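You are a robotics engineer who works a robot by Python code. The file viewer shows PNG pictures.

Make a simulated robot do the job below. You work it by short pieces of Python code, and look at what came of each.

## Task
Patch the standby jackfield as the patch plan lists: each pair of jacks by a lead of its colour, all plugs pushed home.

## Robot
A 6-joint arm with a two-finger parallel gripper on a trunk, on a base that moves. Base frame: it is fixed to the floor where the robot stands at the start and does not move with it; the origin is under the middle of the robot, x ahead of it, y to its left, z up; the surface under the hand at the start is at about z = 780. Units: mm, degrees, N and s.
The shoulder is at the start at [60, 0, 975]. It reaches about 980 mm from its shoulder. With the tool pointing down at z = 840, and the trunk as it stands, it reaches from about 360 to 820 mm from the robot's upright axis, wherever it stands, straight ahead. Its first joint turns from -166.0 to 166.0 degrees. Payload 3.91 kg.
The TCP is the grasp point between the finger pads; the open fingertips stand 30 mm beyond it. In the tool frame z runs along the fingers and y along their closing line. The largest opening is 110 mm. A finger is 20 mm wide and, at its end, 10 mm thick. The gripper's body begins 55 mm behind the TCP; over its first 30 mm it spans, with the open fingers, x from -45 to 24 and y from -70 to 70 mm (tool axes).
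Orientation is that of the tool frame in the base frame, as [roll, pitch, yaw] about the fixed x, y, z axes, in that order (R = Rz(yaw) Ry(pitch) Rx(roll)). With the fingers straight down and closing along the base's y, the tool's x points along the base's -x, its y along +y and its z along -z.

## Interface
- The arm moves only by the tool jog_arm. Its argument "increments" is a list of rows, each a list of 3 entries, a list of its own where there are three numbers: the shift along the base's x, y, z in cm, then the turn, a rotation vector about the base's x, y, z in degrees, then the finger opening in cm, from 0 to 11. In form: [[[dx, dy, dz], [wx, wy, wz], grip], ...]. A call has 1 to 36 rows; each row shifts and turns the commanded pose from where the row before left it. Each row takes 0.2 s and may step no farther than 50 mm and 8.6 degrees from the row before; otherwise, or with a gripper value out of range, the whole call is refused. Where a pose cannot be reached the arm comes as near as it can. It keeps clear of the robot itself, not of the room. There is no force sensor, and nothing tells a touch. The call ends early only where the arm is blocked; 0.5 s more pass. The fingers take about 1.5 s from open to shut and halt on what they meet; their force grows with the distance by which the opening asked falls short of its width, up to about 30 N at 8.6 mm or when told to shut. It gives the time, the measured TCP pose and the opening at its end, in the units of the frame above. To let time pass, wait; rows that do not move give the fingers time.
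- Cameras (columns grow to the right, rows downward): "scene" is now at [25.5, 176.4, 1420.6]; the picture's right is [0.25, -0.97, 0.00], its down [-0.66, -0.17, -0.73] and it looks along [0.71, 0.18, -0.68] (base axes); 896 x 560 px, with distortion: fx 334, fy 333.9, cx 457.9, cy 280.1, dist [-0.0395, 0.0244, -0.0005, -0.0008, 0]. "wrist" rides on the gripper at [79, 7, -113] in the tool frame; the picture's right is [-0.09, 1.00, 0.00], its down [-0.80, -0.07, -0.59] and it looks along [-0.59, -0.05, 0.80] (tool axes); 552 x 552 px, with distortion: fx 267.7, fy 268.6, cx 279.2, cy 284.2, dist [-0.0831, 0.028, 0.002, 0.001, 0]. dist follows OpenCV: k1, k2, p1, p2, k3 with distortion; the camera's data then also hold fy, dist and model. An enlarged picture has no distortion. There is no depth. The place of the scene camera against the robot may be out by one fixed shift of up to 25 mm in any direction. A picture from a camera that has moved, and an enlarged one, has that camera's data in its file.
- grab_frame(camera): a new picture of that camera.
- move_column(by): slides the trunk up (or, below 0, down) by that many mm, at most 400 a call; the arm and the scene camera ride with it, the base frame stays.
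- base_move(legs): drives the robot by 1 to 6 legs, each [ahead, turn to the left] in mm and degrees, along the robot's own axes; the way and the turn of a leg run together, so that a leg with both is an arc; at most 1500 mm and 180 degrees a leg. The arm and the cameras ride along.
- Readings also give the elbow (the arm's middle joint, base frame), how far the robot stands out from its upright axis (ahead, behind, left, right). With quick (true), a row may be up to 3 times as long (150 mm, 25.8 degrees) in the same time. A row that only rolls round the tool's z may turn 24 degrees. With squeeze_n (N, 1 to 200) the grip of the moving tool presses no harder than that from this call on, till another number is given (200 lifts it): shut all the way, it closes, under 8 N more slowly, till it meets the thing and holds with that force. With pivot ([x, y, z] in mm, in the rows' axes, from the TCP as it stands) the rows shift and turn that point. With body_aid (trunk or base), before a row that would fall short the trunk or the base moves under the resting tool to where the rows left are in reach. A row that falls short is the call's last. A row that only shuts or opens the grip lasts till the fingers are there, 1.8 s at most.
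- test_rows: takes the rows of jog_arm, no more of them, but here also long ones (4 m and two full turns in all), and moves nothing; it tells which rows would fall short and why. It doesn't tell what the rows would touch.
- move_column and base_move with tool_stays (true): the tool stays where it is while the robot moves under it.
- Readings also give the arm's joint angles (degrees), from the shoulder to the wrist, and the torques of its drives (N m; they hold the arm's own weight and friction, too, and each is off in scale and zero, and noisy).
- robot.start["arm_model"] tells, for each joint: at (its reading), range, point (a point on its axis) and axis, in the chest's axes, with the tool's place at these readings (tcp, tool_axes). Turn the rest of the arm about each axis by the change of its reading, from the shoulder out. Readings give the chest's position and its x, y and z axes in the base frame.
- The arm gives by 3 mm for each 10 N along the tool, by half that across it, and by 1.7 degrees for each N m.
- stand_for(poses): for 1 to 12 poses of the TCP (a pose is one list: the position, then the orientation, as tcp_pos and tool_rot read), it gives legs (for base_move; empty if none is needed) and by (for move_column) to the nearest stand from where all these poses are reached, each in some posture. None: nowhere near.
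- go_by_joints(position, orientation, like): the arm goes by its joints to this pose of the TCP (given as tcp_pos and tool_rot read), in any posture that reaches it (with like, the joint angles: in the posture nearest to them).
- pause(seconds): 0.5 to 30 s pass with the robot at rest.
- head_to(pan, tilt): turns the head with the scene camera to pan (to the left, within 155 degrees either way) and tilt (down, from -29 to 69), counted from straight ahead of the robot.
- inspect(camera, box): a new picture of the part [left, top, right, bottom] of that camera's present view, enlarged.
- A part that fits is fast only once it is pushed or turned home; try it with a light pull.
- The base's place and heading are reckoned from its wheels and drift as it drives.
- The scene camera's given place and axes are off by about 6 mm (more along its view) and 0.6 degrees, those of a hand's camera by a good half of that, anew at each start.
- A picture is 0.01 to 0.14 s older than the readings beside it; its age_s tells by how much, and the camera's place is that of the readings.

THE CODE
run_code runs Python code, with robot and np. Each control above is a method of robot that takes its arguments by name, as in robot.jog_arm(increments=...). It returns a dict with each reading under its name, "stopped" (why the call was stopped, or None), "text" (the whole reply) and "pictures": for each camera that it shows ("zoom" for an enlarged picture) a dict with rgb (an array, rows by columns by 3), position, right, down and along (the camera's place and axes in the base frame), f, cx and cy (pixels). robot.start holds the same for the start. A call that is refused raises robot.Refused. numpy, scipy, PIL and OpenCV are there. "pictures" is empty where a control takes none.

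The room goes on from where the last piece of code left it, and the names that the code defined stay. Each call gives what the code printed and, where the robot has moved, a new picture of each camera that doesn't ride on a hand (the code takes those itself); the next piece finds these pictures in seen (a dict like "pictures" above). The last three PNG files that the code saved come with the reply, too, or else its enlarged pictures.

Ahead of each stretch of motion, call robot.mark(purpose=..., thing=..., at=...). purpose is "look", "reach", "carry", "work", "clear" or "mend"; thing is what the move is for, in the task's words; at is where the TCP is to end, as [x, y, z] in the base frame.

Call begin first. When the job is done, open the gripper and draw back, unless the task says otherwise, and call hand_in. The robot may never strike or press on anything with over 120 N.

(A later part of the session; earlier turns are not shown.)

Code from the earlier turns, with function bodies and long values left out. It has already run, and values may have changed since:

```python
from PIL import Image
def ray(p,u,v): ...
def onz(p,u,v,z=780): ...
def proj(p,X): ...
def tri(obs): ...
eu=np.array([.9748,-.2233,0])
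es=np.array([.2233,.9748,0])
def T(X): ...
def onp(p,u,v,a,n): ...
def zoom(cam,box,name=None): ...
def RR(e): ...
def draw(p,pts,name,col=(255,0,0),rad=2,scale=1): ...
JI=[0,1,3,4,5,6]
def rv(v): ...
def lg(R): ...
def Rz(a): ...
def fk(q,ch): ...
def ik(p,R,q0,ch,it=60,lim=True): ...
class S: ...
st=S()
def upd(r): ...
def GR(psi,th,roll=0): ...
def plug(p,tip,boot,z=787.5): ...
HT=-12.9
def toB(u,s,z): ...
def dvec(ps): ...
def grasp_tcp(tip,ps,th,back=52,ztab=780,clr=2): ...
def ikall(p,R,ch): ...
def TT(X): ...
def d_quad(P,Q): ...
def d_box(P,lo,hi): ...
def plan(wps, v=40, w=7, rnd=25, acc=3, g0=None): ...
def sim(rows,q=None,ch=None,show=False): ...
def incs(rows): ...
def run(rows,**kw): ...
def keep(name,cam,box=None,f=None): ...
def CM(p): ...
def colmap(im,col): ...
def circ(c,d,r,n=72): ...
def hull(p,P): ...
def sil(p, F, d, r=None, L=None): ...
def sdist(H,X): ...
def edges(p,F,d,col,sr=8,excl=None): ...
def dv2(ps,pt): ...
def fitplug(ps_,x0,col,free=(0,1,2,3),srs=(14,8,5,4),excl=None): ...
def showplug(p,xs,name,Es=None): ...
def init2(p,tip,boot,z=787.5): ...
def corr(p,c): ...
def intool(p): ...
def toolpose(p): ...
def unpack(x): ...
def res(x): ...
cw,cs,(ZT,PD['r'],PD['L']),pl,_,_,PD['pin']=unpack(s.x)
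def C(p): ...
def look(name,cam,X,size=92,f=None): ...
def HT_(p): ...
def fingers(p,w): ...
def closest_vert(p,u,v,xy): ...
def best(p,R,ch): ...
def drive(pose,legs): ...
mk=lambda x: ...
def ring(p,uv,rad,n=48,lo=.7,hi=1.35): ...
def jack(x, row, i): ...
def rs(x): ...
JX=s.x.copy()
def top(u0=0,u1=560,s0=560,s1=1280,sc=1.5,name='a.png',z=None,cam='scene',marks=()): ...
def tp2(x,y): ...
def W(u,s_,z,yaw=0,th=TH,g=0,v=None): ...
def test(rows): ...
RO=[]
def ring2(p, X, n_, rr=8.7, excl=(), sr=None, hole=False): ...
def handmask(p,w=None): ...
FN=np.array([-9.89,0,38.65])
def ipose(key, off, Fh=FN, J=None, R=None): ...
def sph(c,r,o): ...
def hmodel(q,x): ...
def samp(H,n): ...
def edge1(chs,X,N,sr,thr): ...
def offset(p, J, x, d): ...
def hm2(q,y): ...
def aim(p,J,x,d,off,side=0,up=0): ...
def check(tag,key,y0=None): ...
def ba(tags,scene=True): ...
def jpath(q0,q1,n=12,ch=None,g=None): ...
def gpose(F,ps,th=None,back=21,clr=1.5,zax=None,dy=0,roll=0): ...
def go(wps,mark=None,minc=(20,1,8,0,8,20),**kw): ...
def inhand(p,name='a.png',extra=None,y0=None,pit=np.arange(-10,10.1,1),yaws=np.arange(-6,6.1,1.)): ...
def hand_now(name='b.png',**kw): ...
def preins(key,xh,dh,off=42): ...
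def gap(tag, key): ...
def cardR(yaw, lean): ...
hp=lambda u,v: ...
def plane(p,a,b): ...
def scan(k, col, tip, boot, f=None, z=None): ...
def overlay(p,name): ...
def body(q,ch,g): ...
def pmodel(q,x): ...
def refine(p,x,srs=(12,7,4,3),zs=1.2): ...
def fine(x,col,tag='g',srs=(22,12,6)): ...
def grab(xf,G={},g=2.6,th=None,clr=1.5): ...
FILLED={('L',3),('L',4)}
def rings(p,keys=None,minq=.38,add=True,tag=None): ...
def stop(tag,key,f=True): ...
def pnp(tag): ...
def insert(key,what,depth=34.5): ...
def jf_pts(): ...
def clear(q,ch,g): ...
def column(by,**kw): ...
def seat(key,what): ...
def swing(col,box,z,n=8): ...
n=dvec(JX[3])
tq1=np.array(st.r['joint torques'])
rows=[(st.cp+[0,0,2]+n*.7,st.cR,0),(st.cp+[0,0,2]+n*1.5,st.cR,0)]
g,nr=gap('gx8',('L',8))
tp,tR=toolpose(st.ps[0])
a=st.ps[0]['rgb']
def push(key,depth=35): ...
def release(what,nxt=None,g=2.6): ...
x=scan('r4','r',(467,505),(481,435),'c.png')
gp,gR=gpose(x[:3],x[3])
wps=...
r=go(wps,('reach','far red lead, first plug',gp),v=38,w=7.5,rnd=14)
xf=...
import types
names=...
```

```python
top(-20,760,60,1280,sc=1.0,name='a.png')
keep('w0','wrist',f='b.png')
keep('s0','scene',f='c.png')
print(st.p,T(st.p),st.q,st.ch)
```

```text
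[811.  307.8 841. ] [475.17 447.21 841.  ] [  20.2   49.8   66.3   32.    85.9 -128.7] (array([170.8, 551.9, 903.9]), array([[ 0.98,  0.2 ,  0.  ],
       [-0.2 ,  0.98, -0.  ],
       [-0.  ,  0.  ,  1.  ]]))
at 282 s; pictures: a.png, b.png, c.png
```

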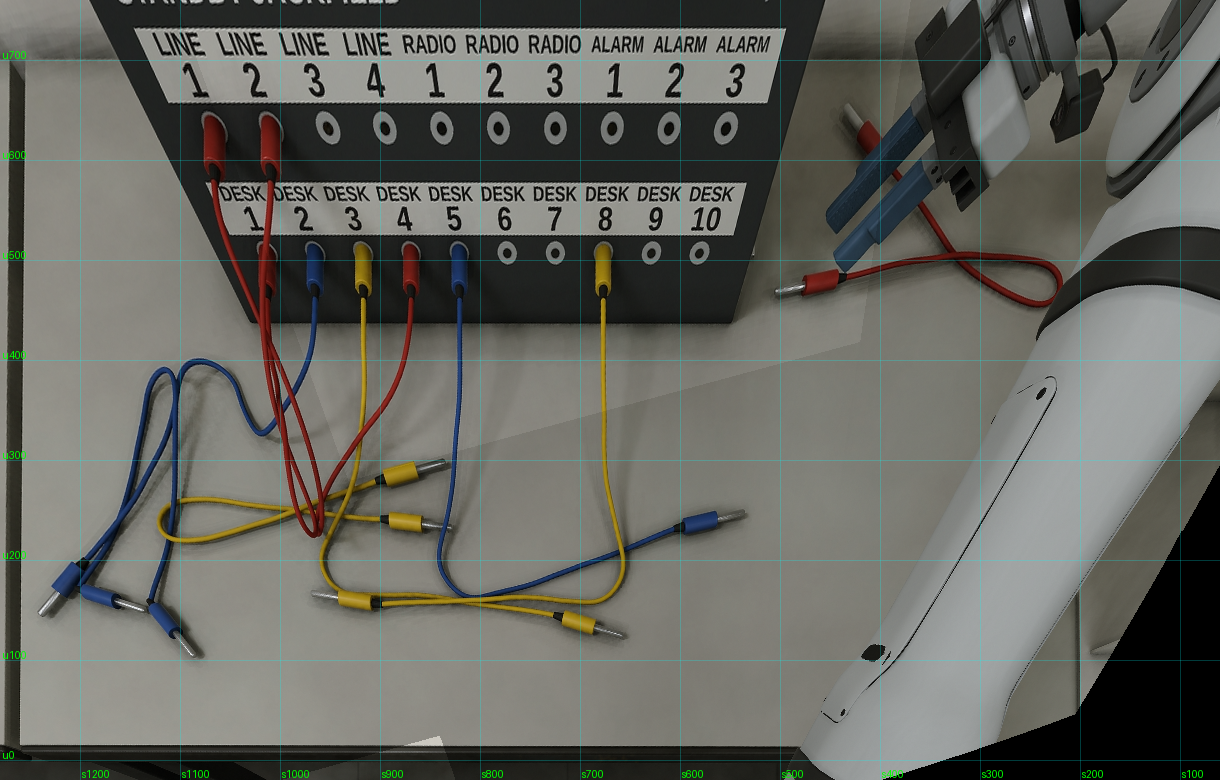

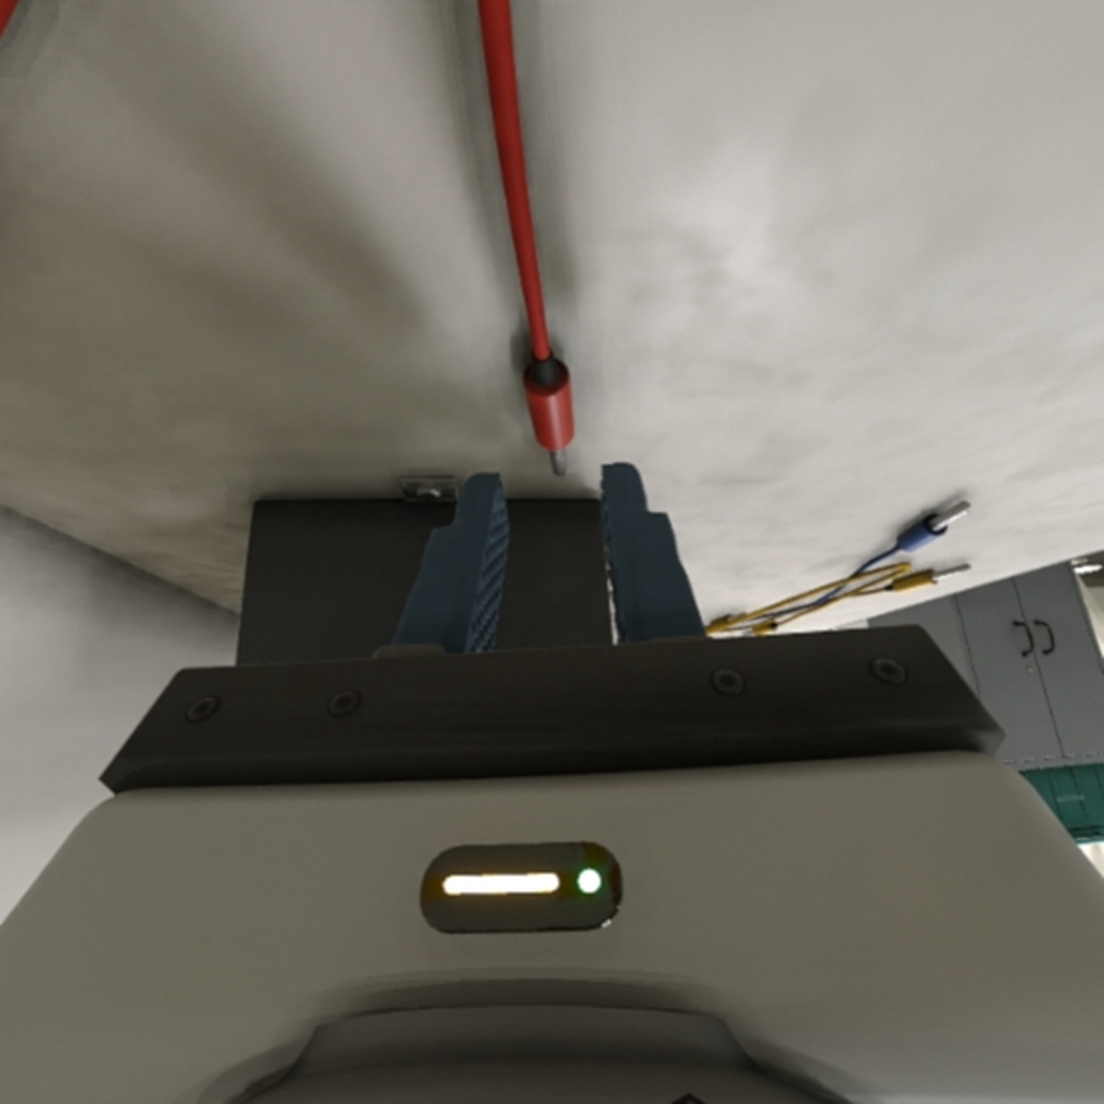

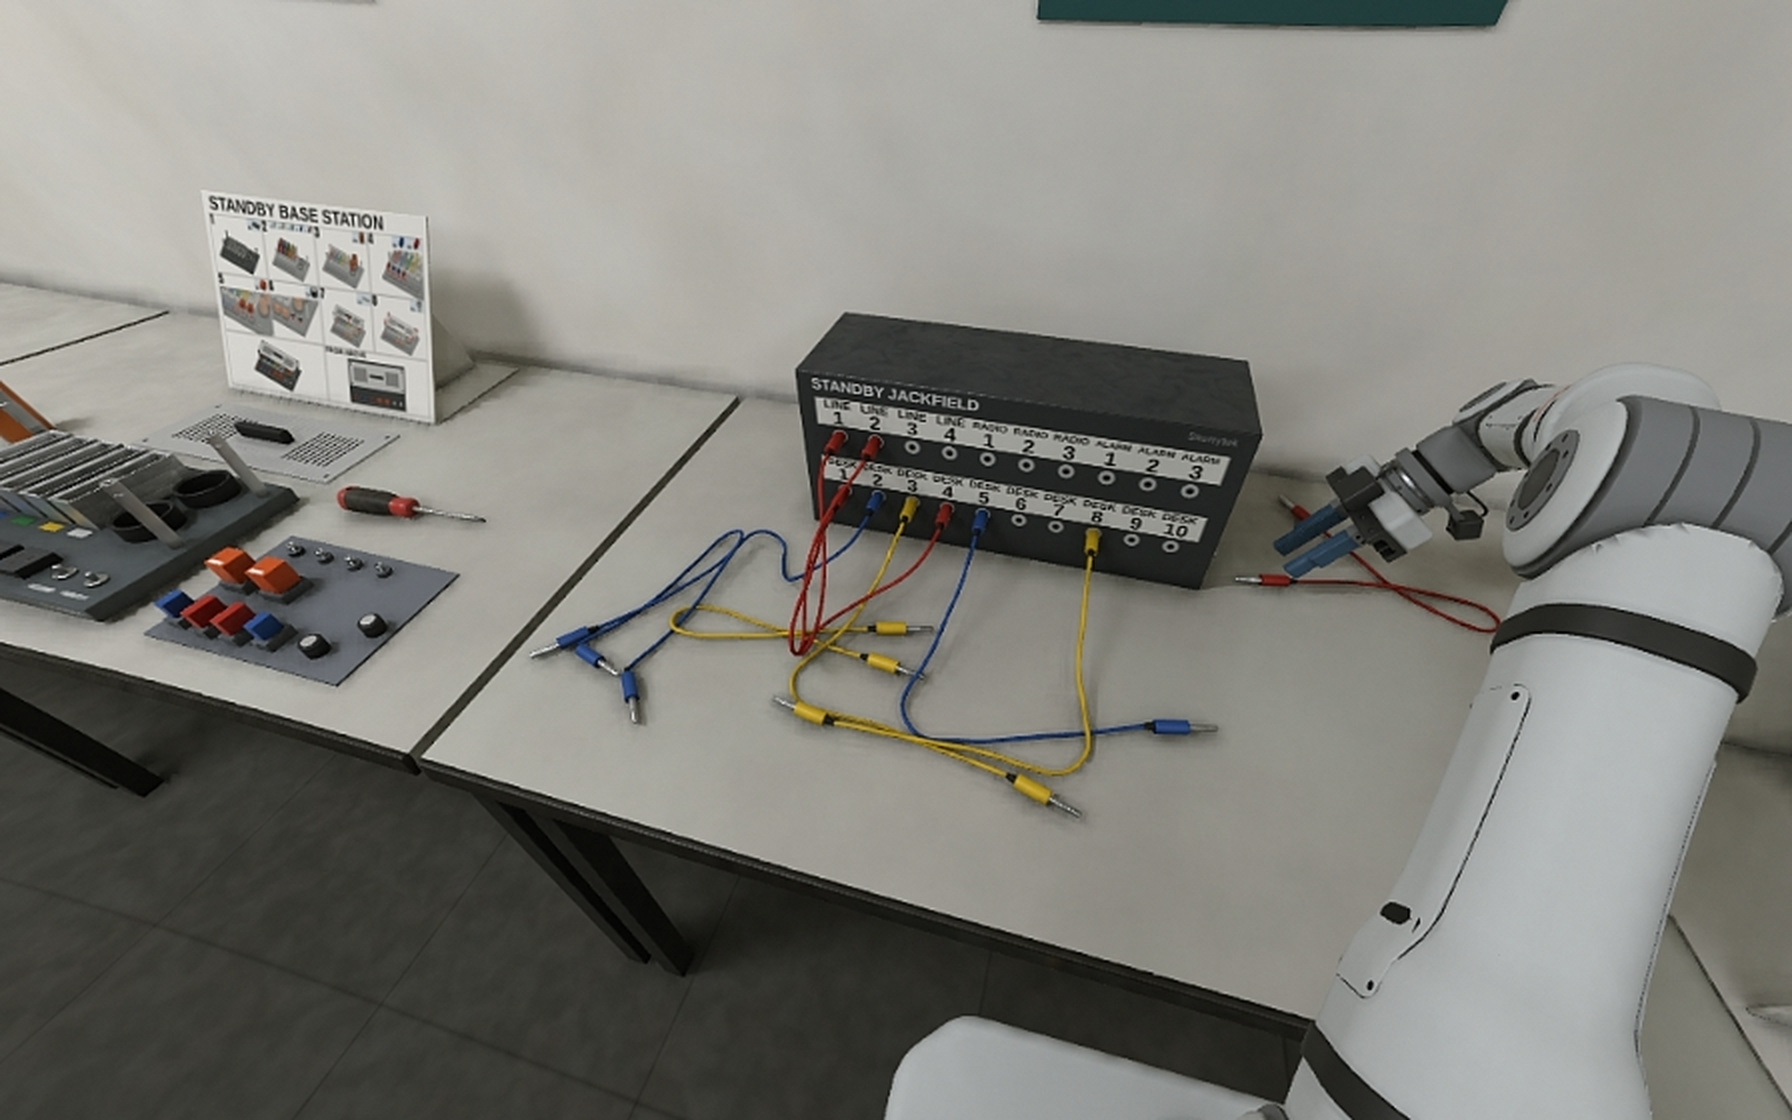

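```python
xh,dh=grab(xf)
print(xh,dh,st.w)
```

```text
t 283.8 tcp [810.6 306.3 814.4] err [-0.14  1.16 -0.17] [-0.19, 0.24, -0.29] w 12.6 q [  20.3   51.7   67.2   32.1   83.7 -130.2] chz 903.9
hand [-0.83  0.19 -0.42  0.46 -0.28]
[-8.87  0.09 38.6   0.46 -0.28] [-0.78 -0.    0.62] 12.6
at 284 s; pictures: scene, b.png
```

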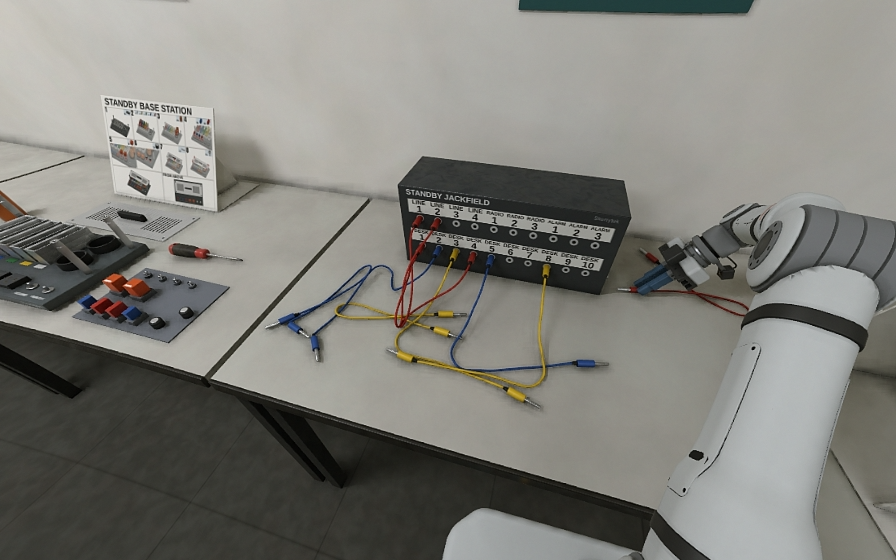

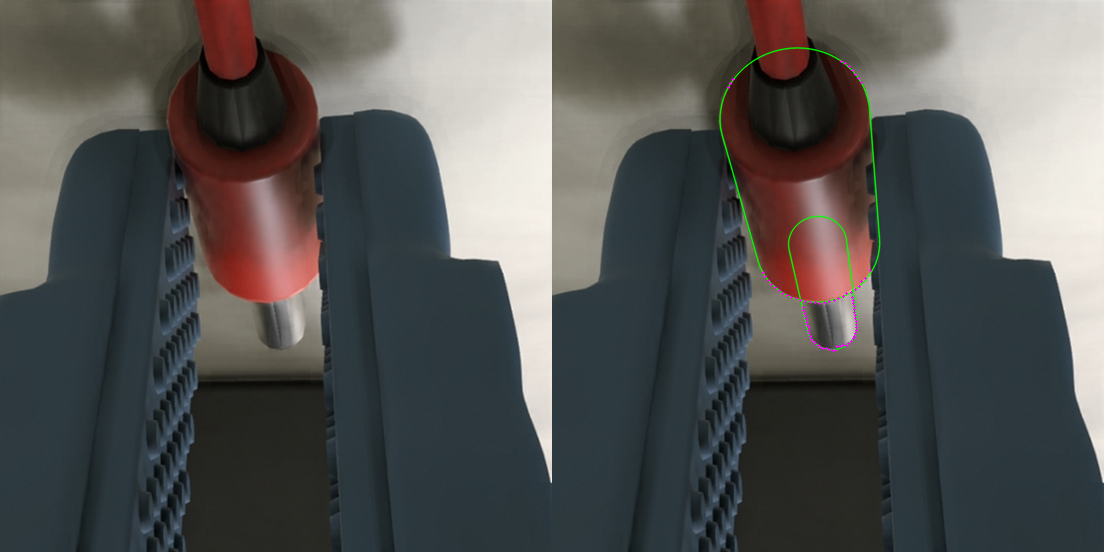

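```python
def dry(wps,step=4,**kw):
    rows=plan(wps,**kw);q=st.q.copy();Cc=[];E=[];Q=[q]
    for p,R,g in rows:
        q,e=ik(p,R,q,st.ch);E.append(e);Cc.append(clear(q,st.ch,g));Q.append(q)
    Cc=np.array(Cc);Q=np.array(Q);dq=np.abs(np.diff(Q,axis=0)).max()
    print('rows',len(rows),'ikerr',round(max(E),1),'maxdq',round(dq,1),'min|j6|',round(np.abs(Q[:,4]).min(),1),'clear',Cc.min(0).round(0),'at',Cc.argmin(0),'endq',q.round(0))
    if step:
        for i in range(0,len(rows),step): print(i,T(rows[i][0]).round(0),Q[i+1].round(0),round(E[i],1))
    return rows
p_,R_=preins(('L',7),xh,dh);print(T(p_))
w1=[(st.cp+[0,0,50],st.cR,0,24),W(460,440,1010,75,38),W(410,435,1200,35,34),W(330,440,1280,10,26),W(215,455,1280,0,18)]
w2=[W(235,540,1130,0,26),W(290,670,970,0,36),(p_+[0,0,30]-dvec(HT)*10,R_,0,24),(p_,R_,0,20)]
rows=dry(w1+w2,step=3);test(rows)
```

```text
[331.3  725.66 865.42]
rows 36 ikerr 0.0 maxdq 10.7 min|j6| 17.4 clear [105.  74.  95.  16.  65. 151.] at [3 0 0 0 0 0] endq [-26.  13. 127. -75.  17.  96.]
0 [475. 445. 826.] [  20.   51.   66.   32.   85. -130.] 0.0
3 [471. 443. 904.] [  21.   44.   67.   34.   87. -122.] 0.0
6 [ 458.  440. 1015.] [  23.   31.   72.   38.   83. -102.] 0.0
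9 [ 433.  437. 1113.] [ 23.  20.  74.  35.  78. -80.] 0.0
12 [ 402.  436. 1205.] [ 22.  12.  70.  27.  78. -54.] 0.0
15 [ 340.  440. 1268.] [ 19.   5.  67.  14.  85. -30.] 0.0
18 [ 237.  454. 1277.] [ 18.  -7.  76.   6.  92. -17.] 0.0
21 [ 226.  503. 1195.] [  9. -15.  98.   3.  75.  -8.] 0.0
24 [ 246.  566. 1099.] [ -3. -17. 115.  -3.  53.   5.] 0.0
27 [ 276.  637. 1010.] [-16. -10. 125. -17.  34.  29.] 0.0
30 [300. 688. 945.] [-23.  -0. 128. -39.  23.  56.] 0.0
33 [322. 721. 891.] [-26.   9. 127. -63.  19.  84.] 0.0
every row is in reach ...
at 284 s; pictures: scene
```

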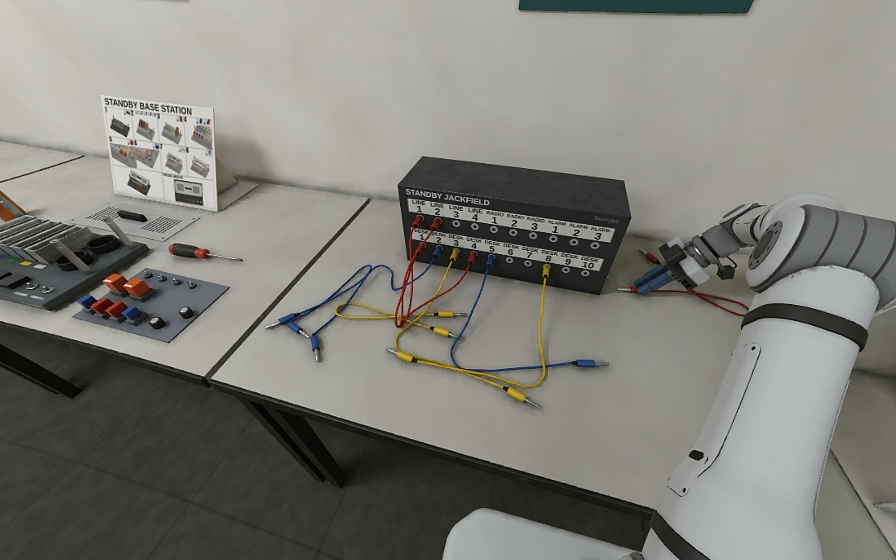

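```python
w1=[(st.cp+[0,0,50],st.cR,0,24),W(460,440,1010,75,38),W(410,435,1200,35,34),W(330,440,1275,10,26),W(225,450,1270,0,18)]
r=go(w1,('carry','red lead to DESK 7',ipose(('L',7),-29.5)[0]))
top(-20,760,160,1280,sc=1.0,name='a.png');keep('w0','wrist',f='b.png');keep('s0','scene',f='c.png');
```

```text
rows 21 ikerr 0.0 maxdq 8.5 min|j6| 77.8 clear [105.  74.  95.  15.  65. 151.] at [3 0 0 0 0 0] endq [ 18.  -8.  78.   5.  92. -16.]
every row is in reach ... 
t 288.5 tcp [ 566.7  366.8 1269.2] err [-1.11  0.38 -0.8 ] [-0.03, 0.31, -0.13] w 12.5 q [ 18.3  -7.8  78.1   5.   92.7 -15.9] chz 903.9
at 293 s; pictures: scene, a.png, b.png, c.png
```

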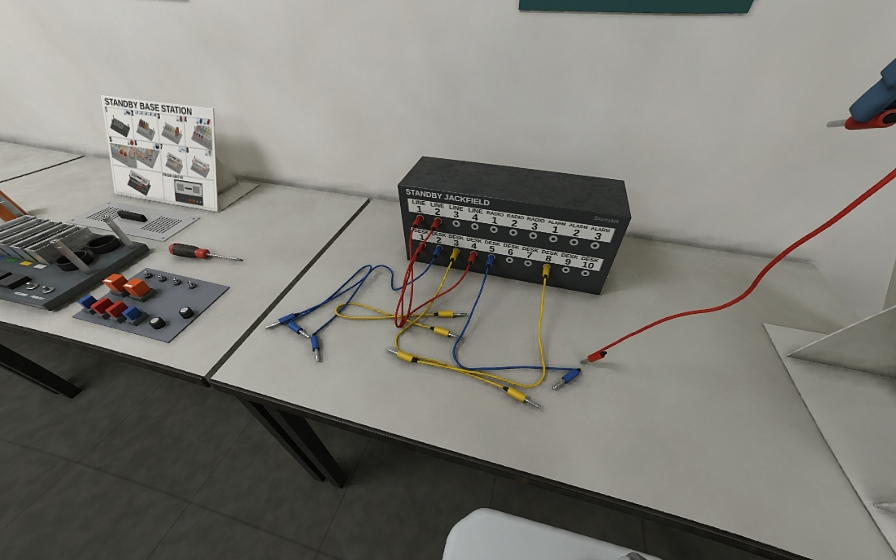

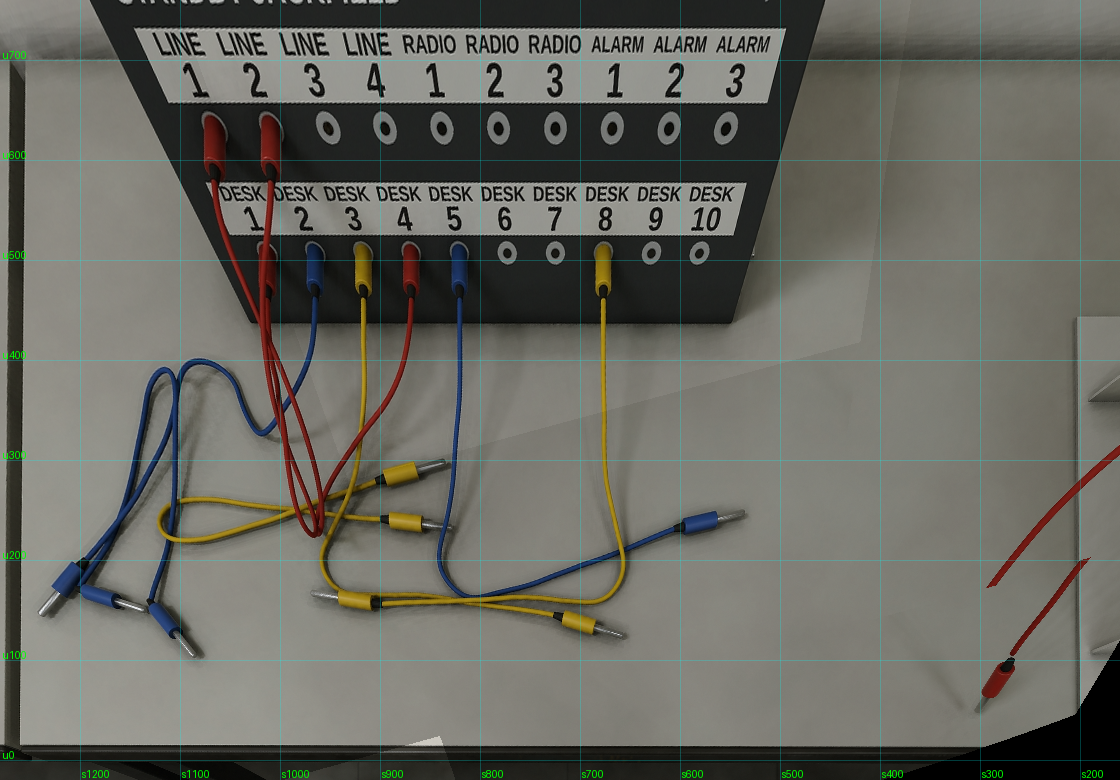

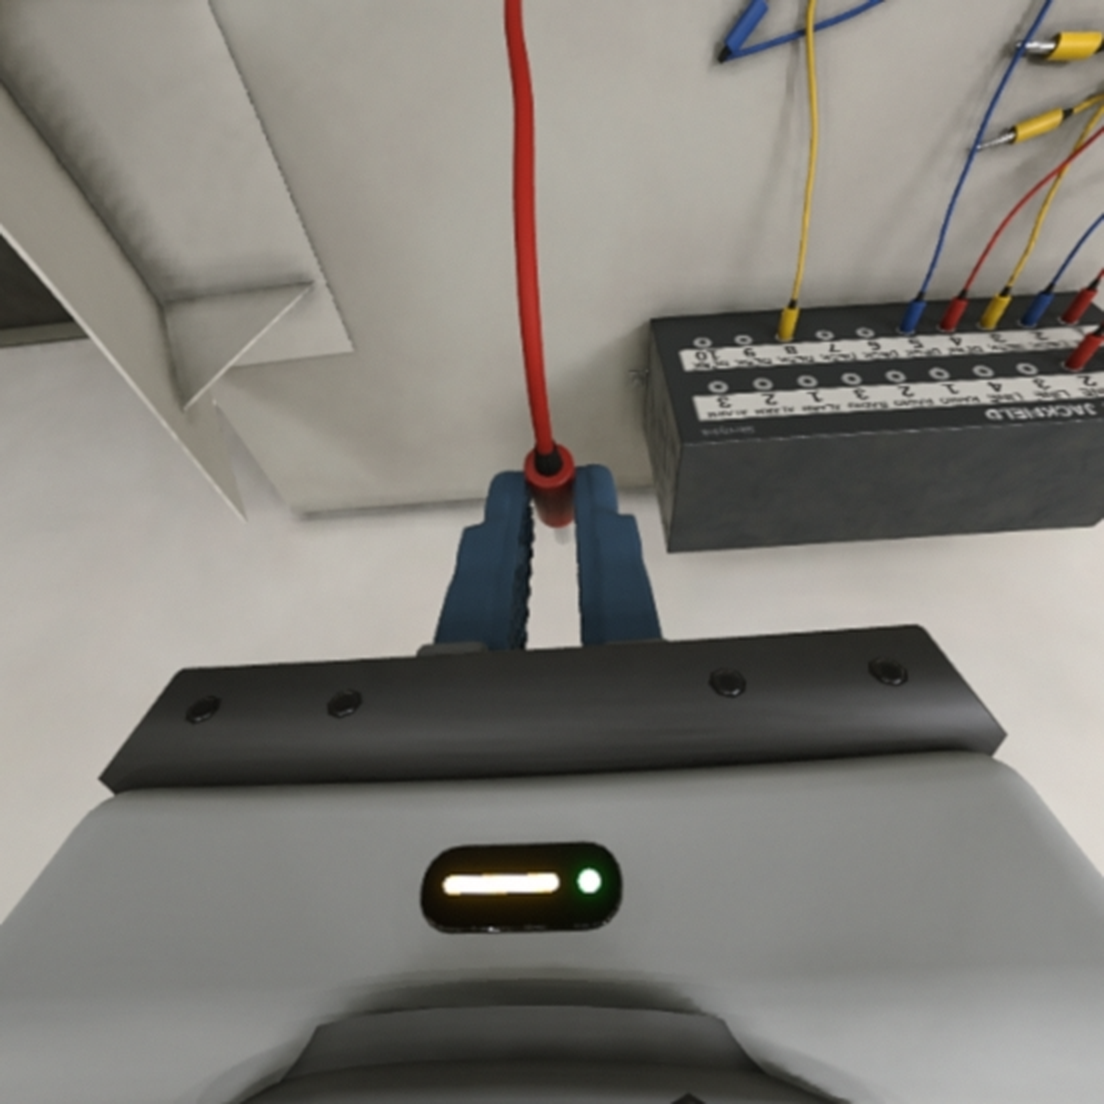

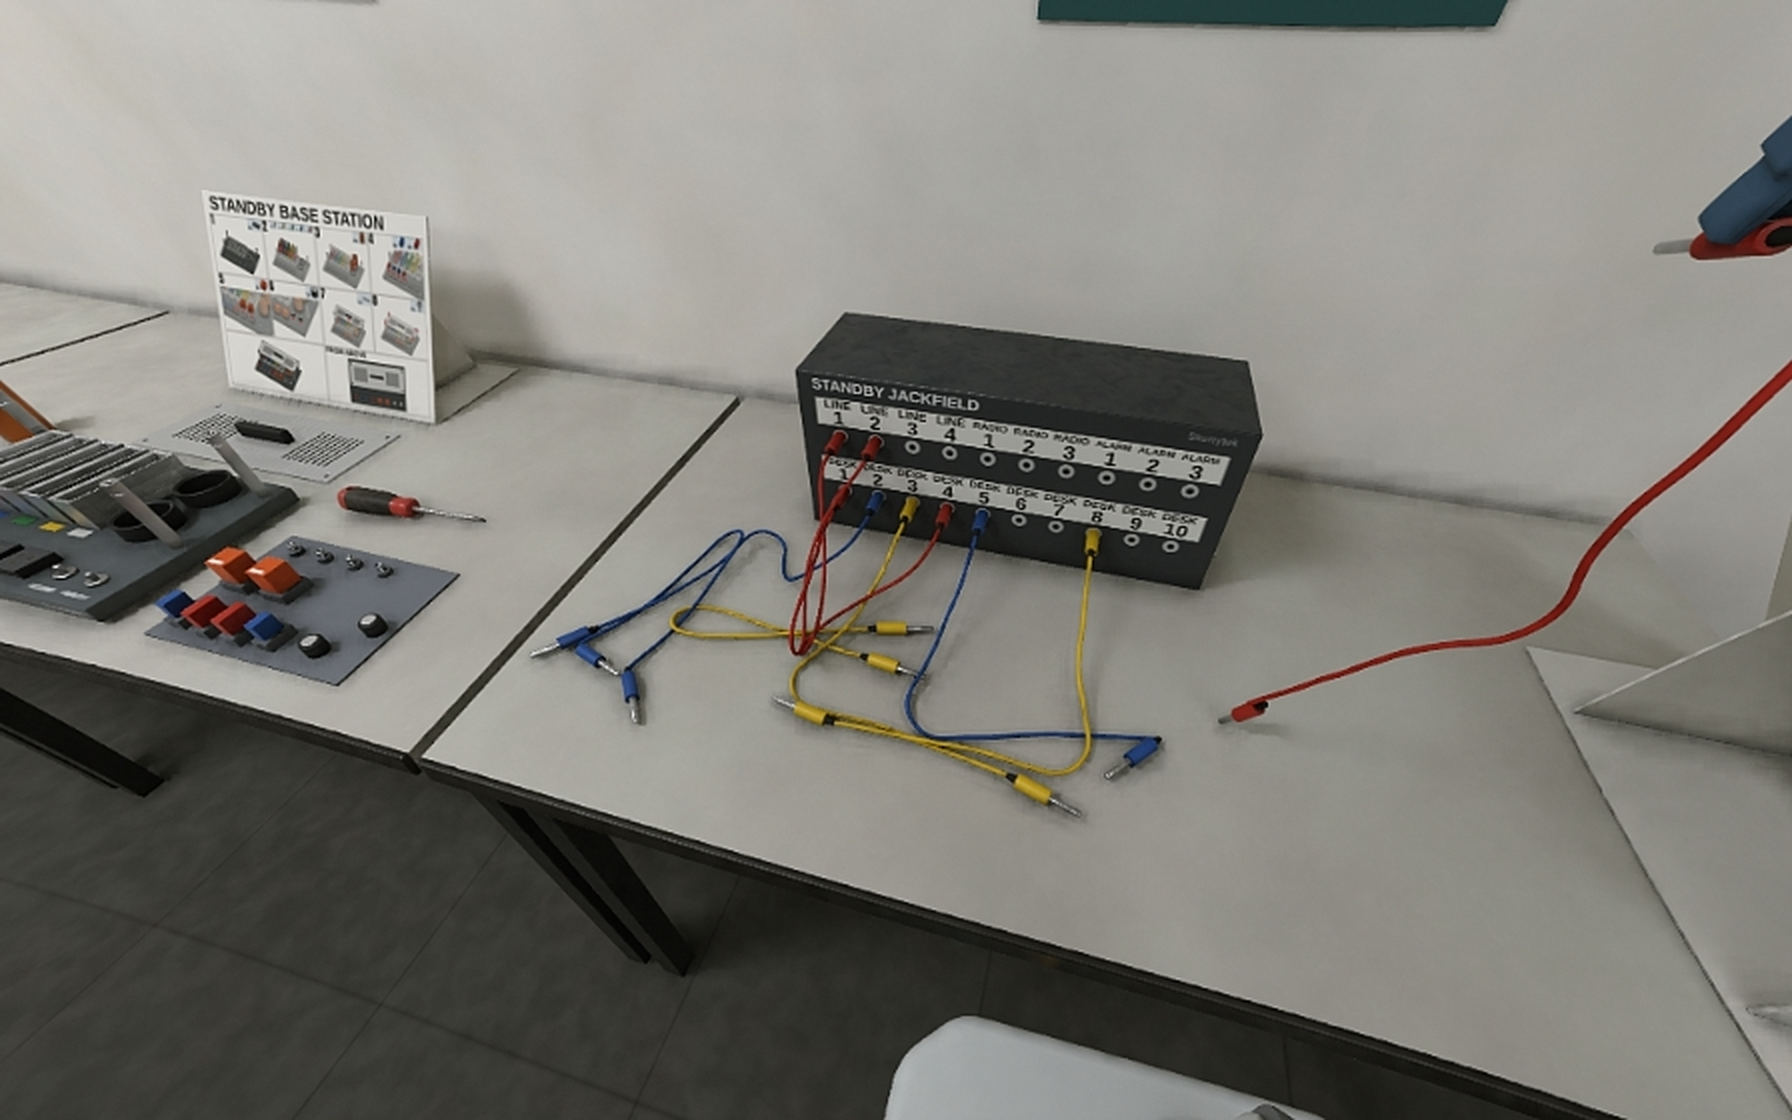

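```python
swing('red',[520,300,680,430],ZT+3,n=6)
top(-20,460,260,900,sc=1.6,name='a.png')
keep('s1','scene',[500,280,720,420],f='b.png');keep('w0','wrist',f='c.png');
```

```text
Traceback (most recent call last):
  File "code100", line 1, in <module>
    swing('red',[520,300,680,430],ZT+3,n=6)
    ~~~~~^^^^^^^^^^^^^^^^^^^^^^^^^^^^^^^^^^
  File "code87", line 7, in swing
    f_=C(keep('t','scene'));m=colmap(f_['rgb'],col)>.13;mm=np.zeros_like(m);mm[box[1]:box[3],box[0]:box[2]]=1;v,u=np.nonzero(m&mm)
                              ~~~~~~^^^^^^^^^^^^^^^
  File "code13", line 16, in colmap
    return {'r':(R_-(G_+B_)/2)/s,'y':((R_+G_)/2-B_)/s,'b':(B_-(R_+G_)/2)/s}[col]
           ~~~~~~~~~~~~~~~~~~~~~~~~~~~~~~~~~~~~~~~~~~~~~~~~~~~~~~~~~~~~~~~~^^^^^
KeyError: 'red'
at 295 s; pictures: none, as the robot has not moved
```

```python
swing('r',[520,300,680,430],ZT+3,n=6)
top(-20,460,260,900,sc=1.6,name='a.png')
keep('s1','scene',[500,280,720,420],f='b.png');keep('w0','wrist',f='c.png');
```

```text
[[112.0, 588.0], [133.0, 690.0], [133.0, 690.0], [133.0, 690.0], [133.0, 690.0], [133.0, 690.0]]
at 301 s; pictures: a.png, b.png, c.png
```

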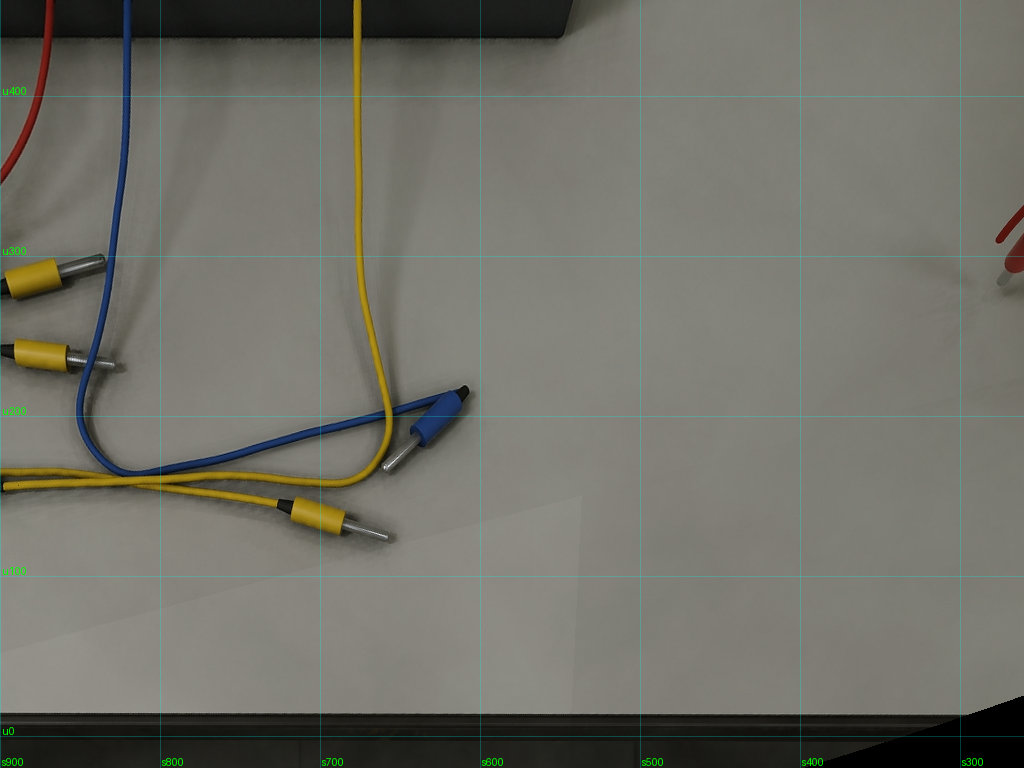

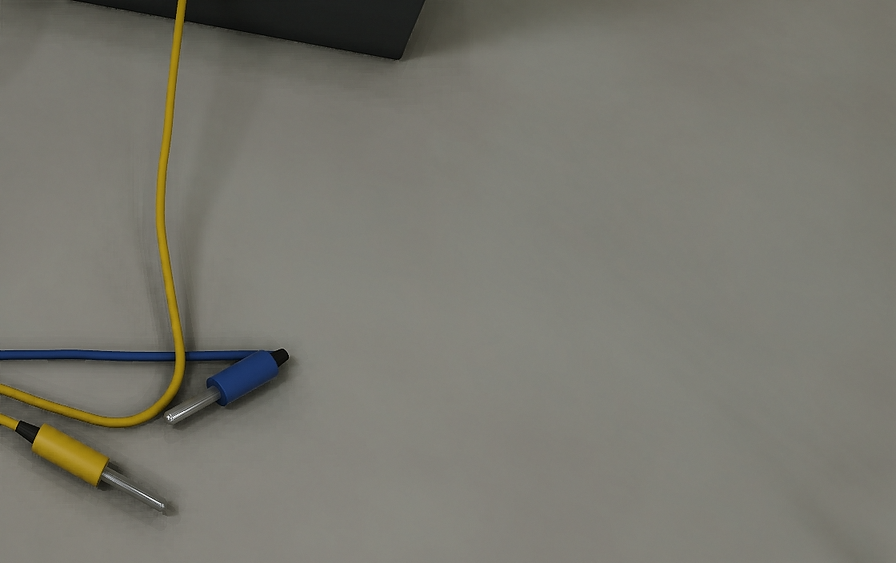

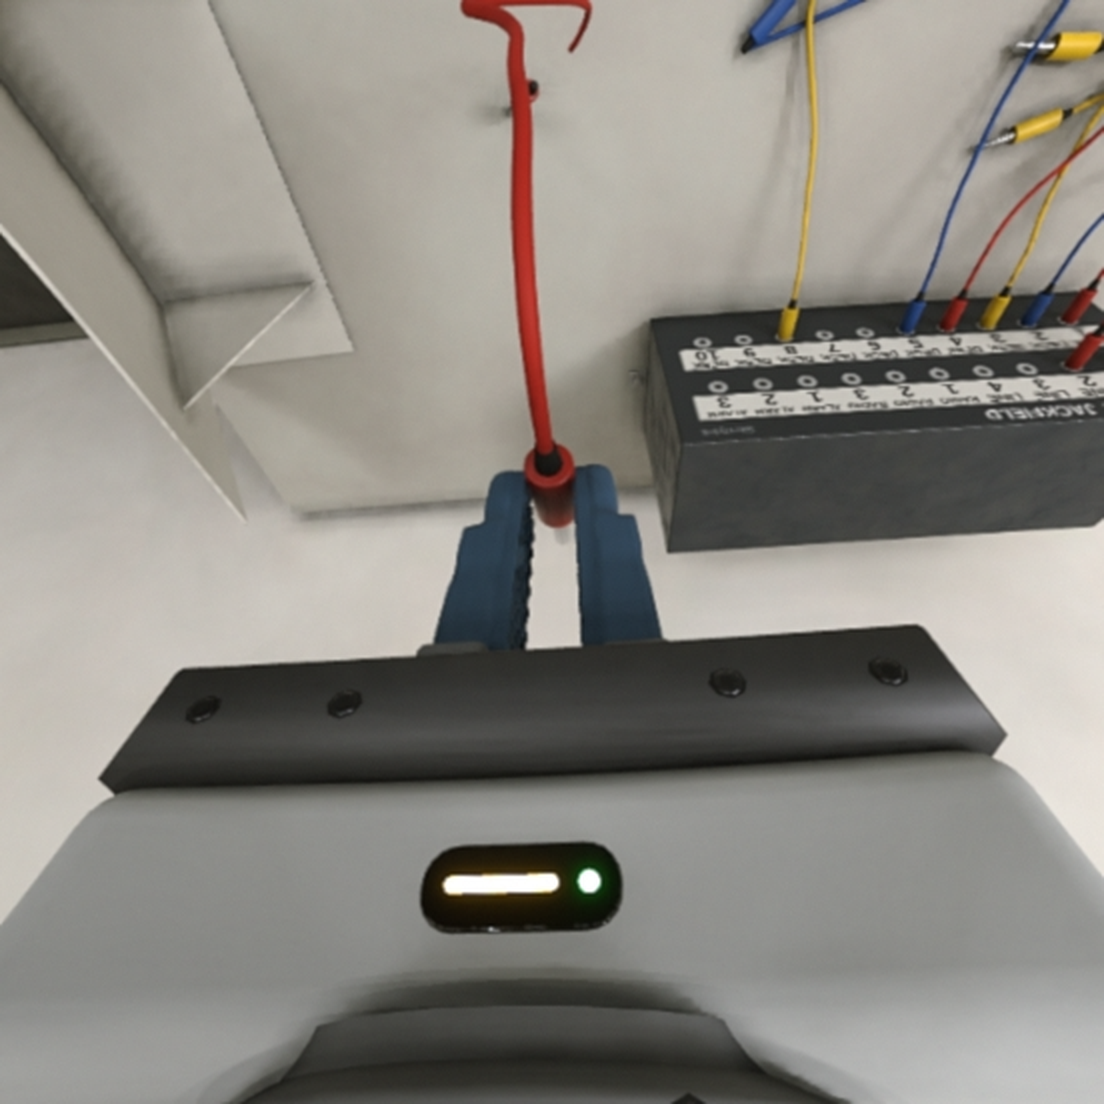

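```python
ims=[]
for i in range(9):
    r_=robot.grab_frame(camera='scene');ims.append(r_['pictures']['scene']['rgb'][60:560,480:896]);print(r_.get('t'),end=' ')
Image.fromarray(np.vstack([np.hstack(ims[i*3:i*3+3]) for i in range(3)])).save('a.png')
```

```text
None None None None None None None None None
at 304 s; pictures: a.png
```

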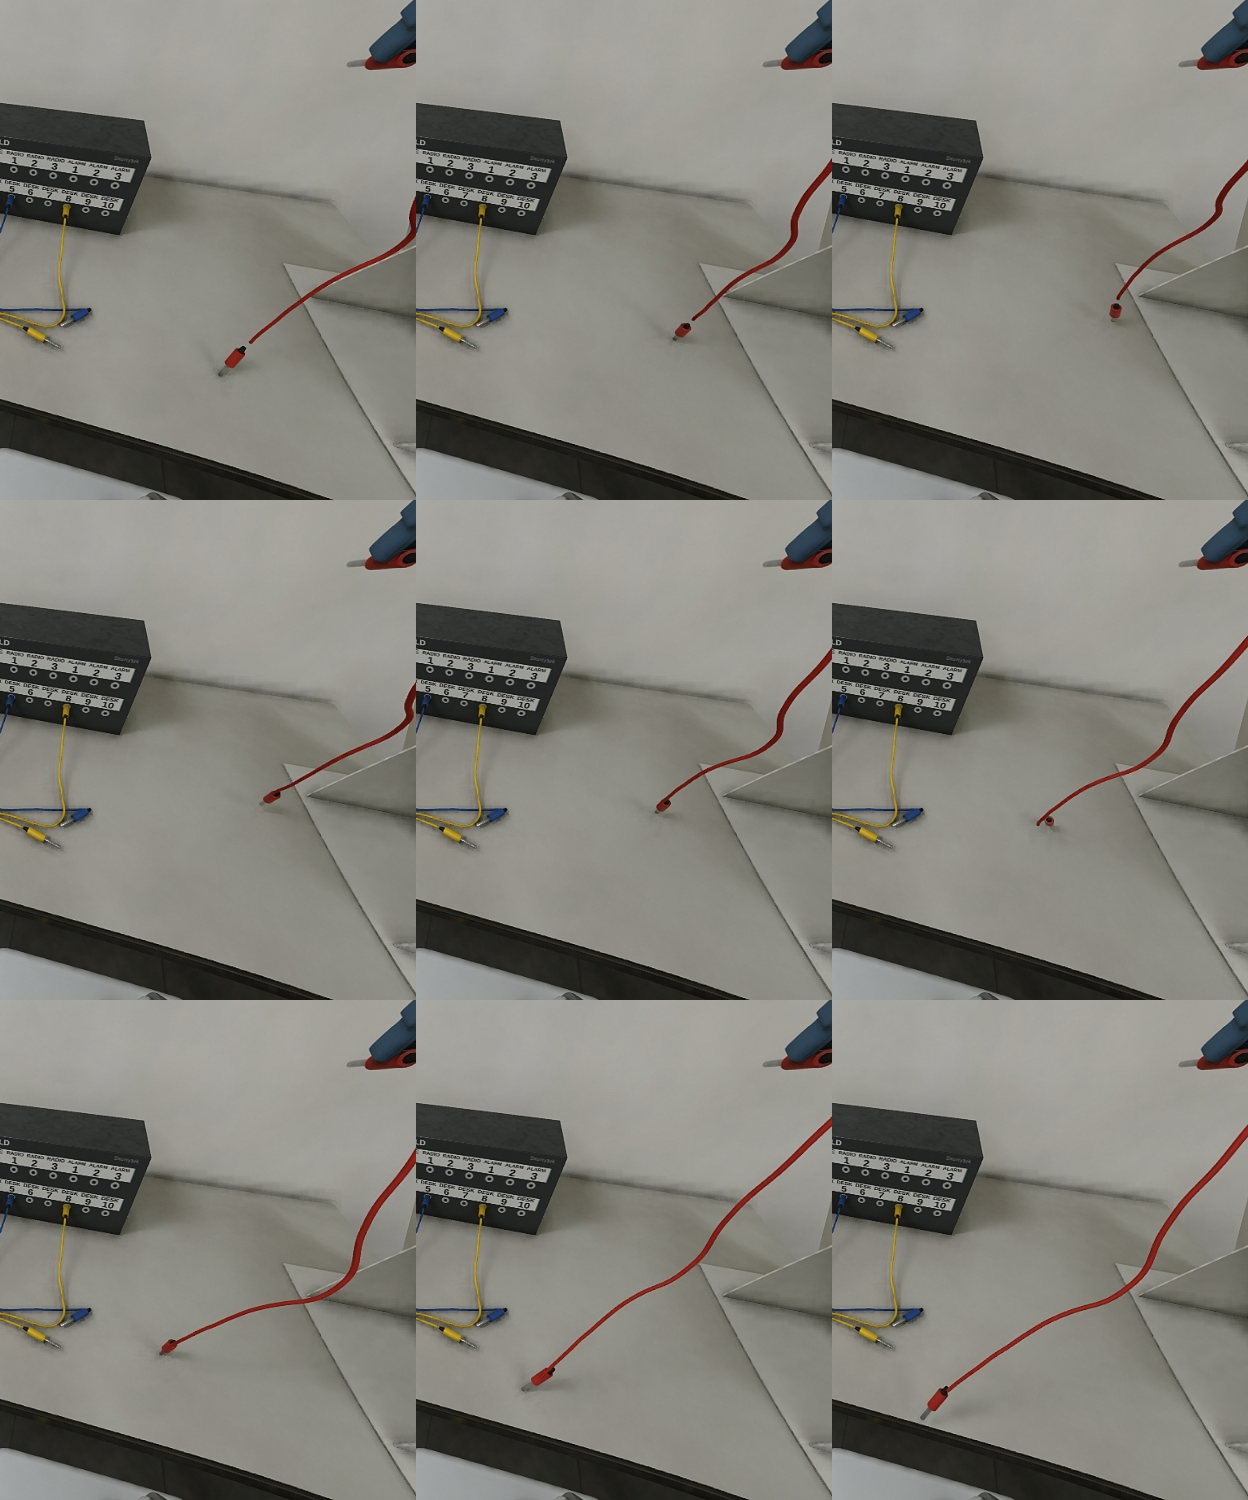

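```python
def redtip():
    f_=C(keep('t','scene'));a=f_['rgb'].astype(float);m=(a[...,0]>1.9*a[...,1]+8)&(a[...,0]>1.9*a[...,2]+8);m[:290]=0;m[:,:500]=0
    v,u=np.nonzero(m)
    if len(v)<5: return None
    d=np.hypot(u-900,v-100);k=d>d.max()-5
    return T(onz(f_,u[k].mean(),v[k].mean(),ZT+25))[:2]
rows=dry([W(262,470,1130,0,24)],step=0,v=45,acc=2);ok=test(rows)
assert ok
robot.mark(purpose='carry',thing='red lead to DESK 7',at=ipose(('L',7),-29.5)[0].tolist())
tr=[]
for i in range(30):
    x=redtip();tr.append(x)
    if x is not None and len(tr)>1 and tr[-2] is not None and x[1]<360 and x[0]>140 and x[0]>tr[-2][0]+10: break
print([None if x is None else x.round(0).tolist() for x in tr])
r=run(rows)
ims=[]
for i in range(6):
    r_=robot.grab_frame(camera='scene');ims.append(r_['pictures']['scene']['rgb'][160:560,430:896])
Image.fromarray(np.vstack([np.hstack(ims[i*3:i*3+3]) for i in range(2)])).save('a.png')
```

```text
rows 5 ikerr 0.0 maxdq 8.4 min|j6| 62.9 clear [273. 198. 259. 319. 182. 422.] at [4 4 4 4 0 4] endq [ 14. -11. 105.   6.  63. -14.]
every row is in reach ... 
[[271.0, 288.0], [202.0, 372.0], [154.0, 429.0], [80.0, 532.0], [42.0, 575.0], [55.0, 595.0], [74.0, 575.0], [109.0, 526.0], [155.0, 471.0], [223.0, 373.0], [244.0, 304.0]]
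t 309.4 tcp [ 606.4  377.3 1128. ] err [-1.95 -0.35 -2.  ] [-0.02, -0.1, -0.2] w 12.5 q [ 14.3 -11.6 105.5   5.9  62.8 -14.5] chz 903.9
at 309 s; pictures: scene, a.png
```

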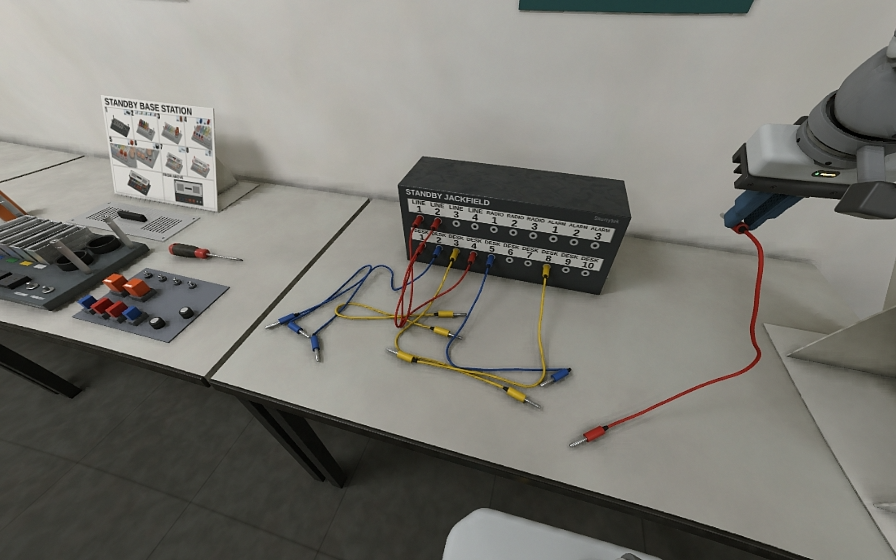

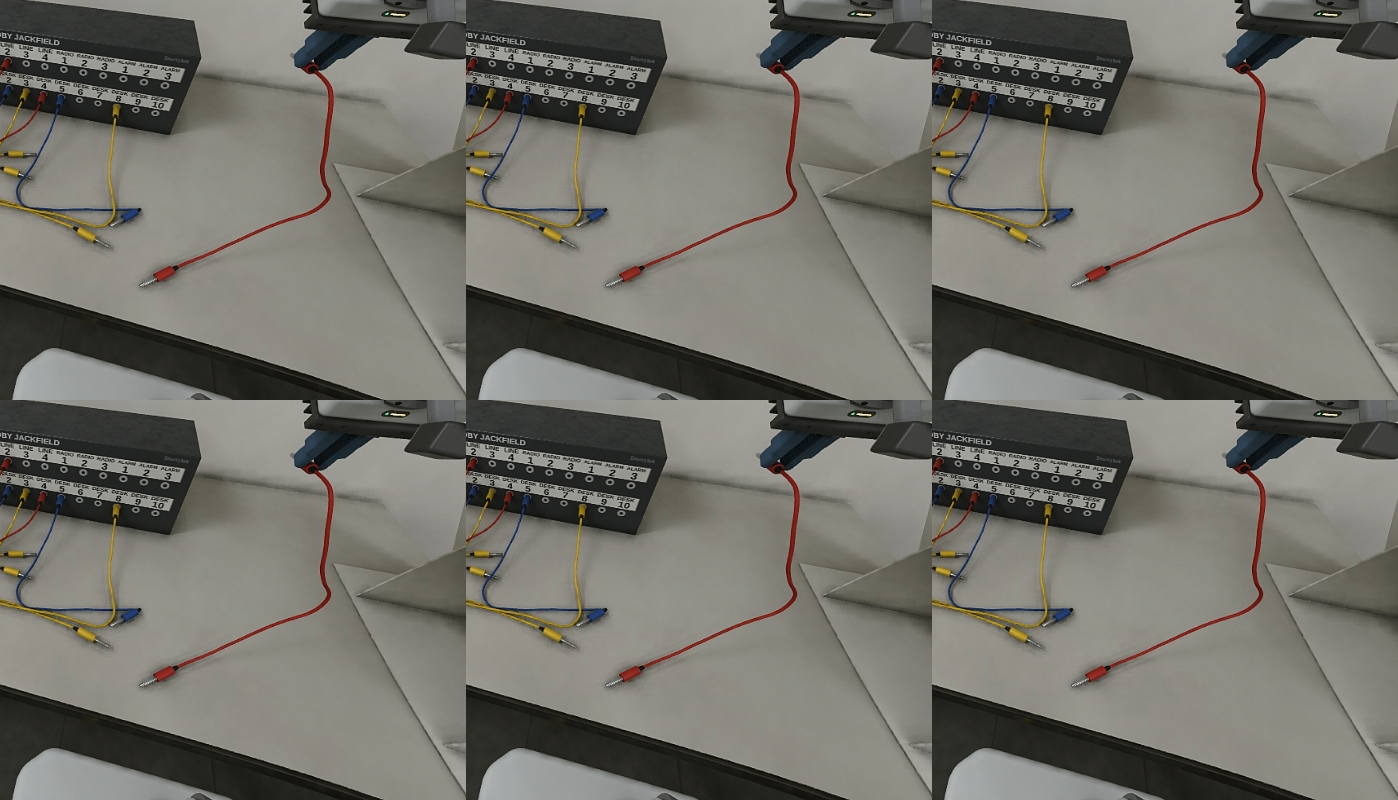

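```python
top(-20,460,260,900,sc=1.6,name='a.png')
xh,dh=hand_now()
keep('w0','wrist',f='c.png');
```

```text
hand [-0.52  0.17 -0.8  -0.22  0.4 ]
at 309 s; pictures: a.png, b.png, c.png
```

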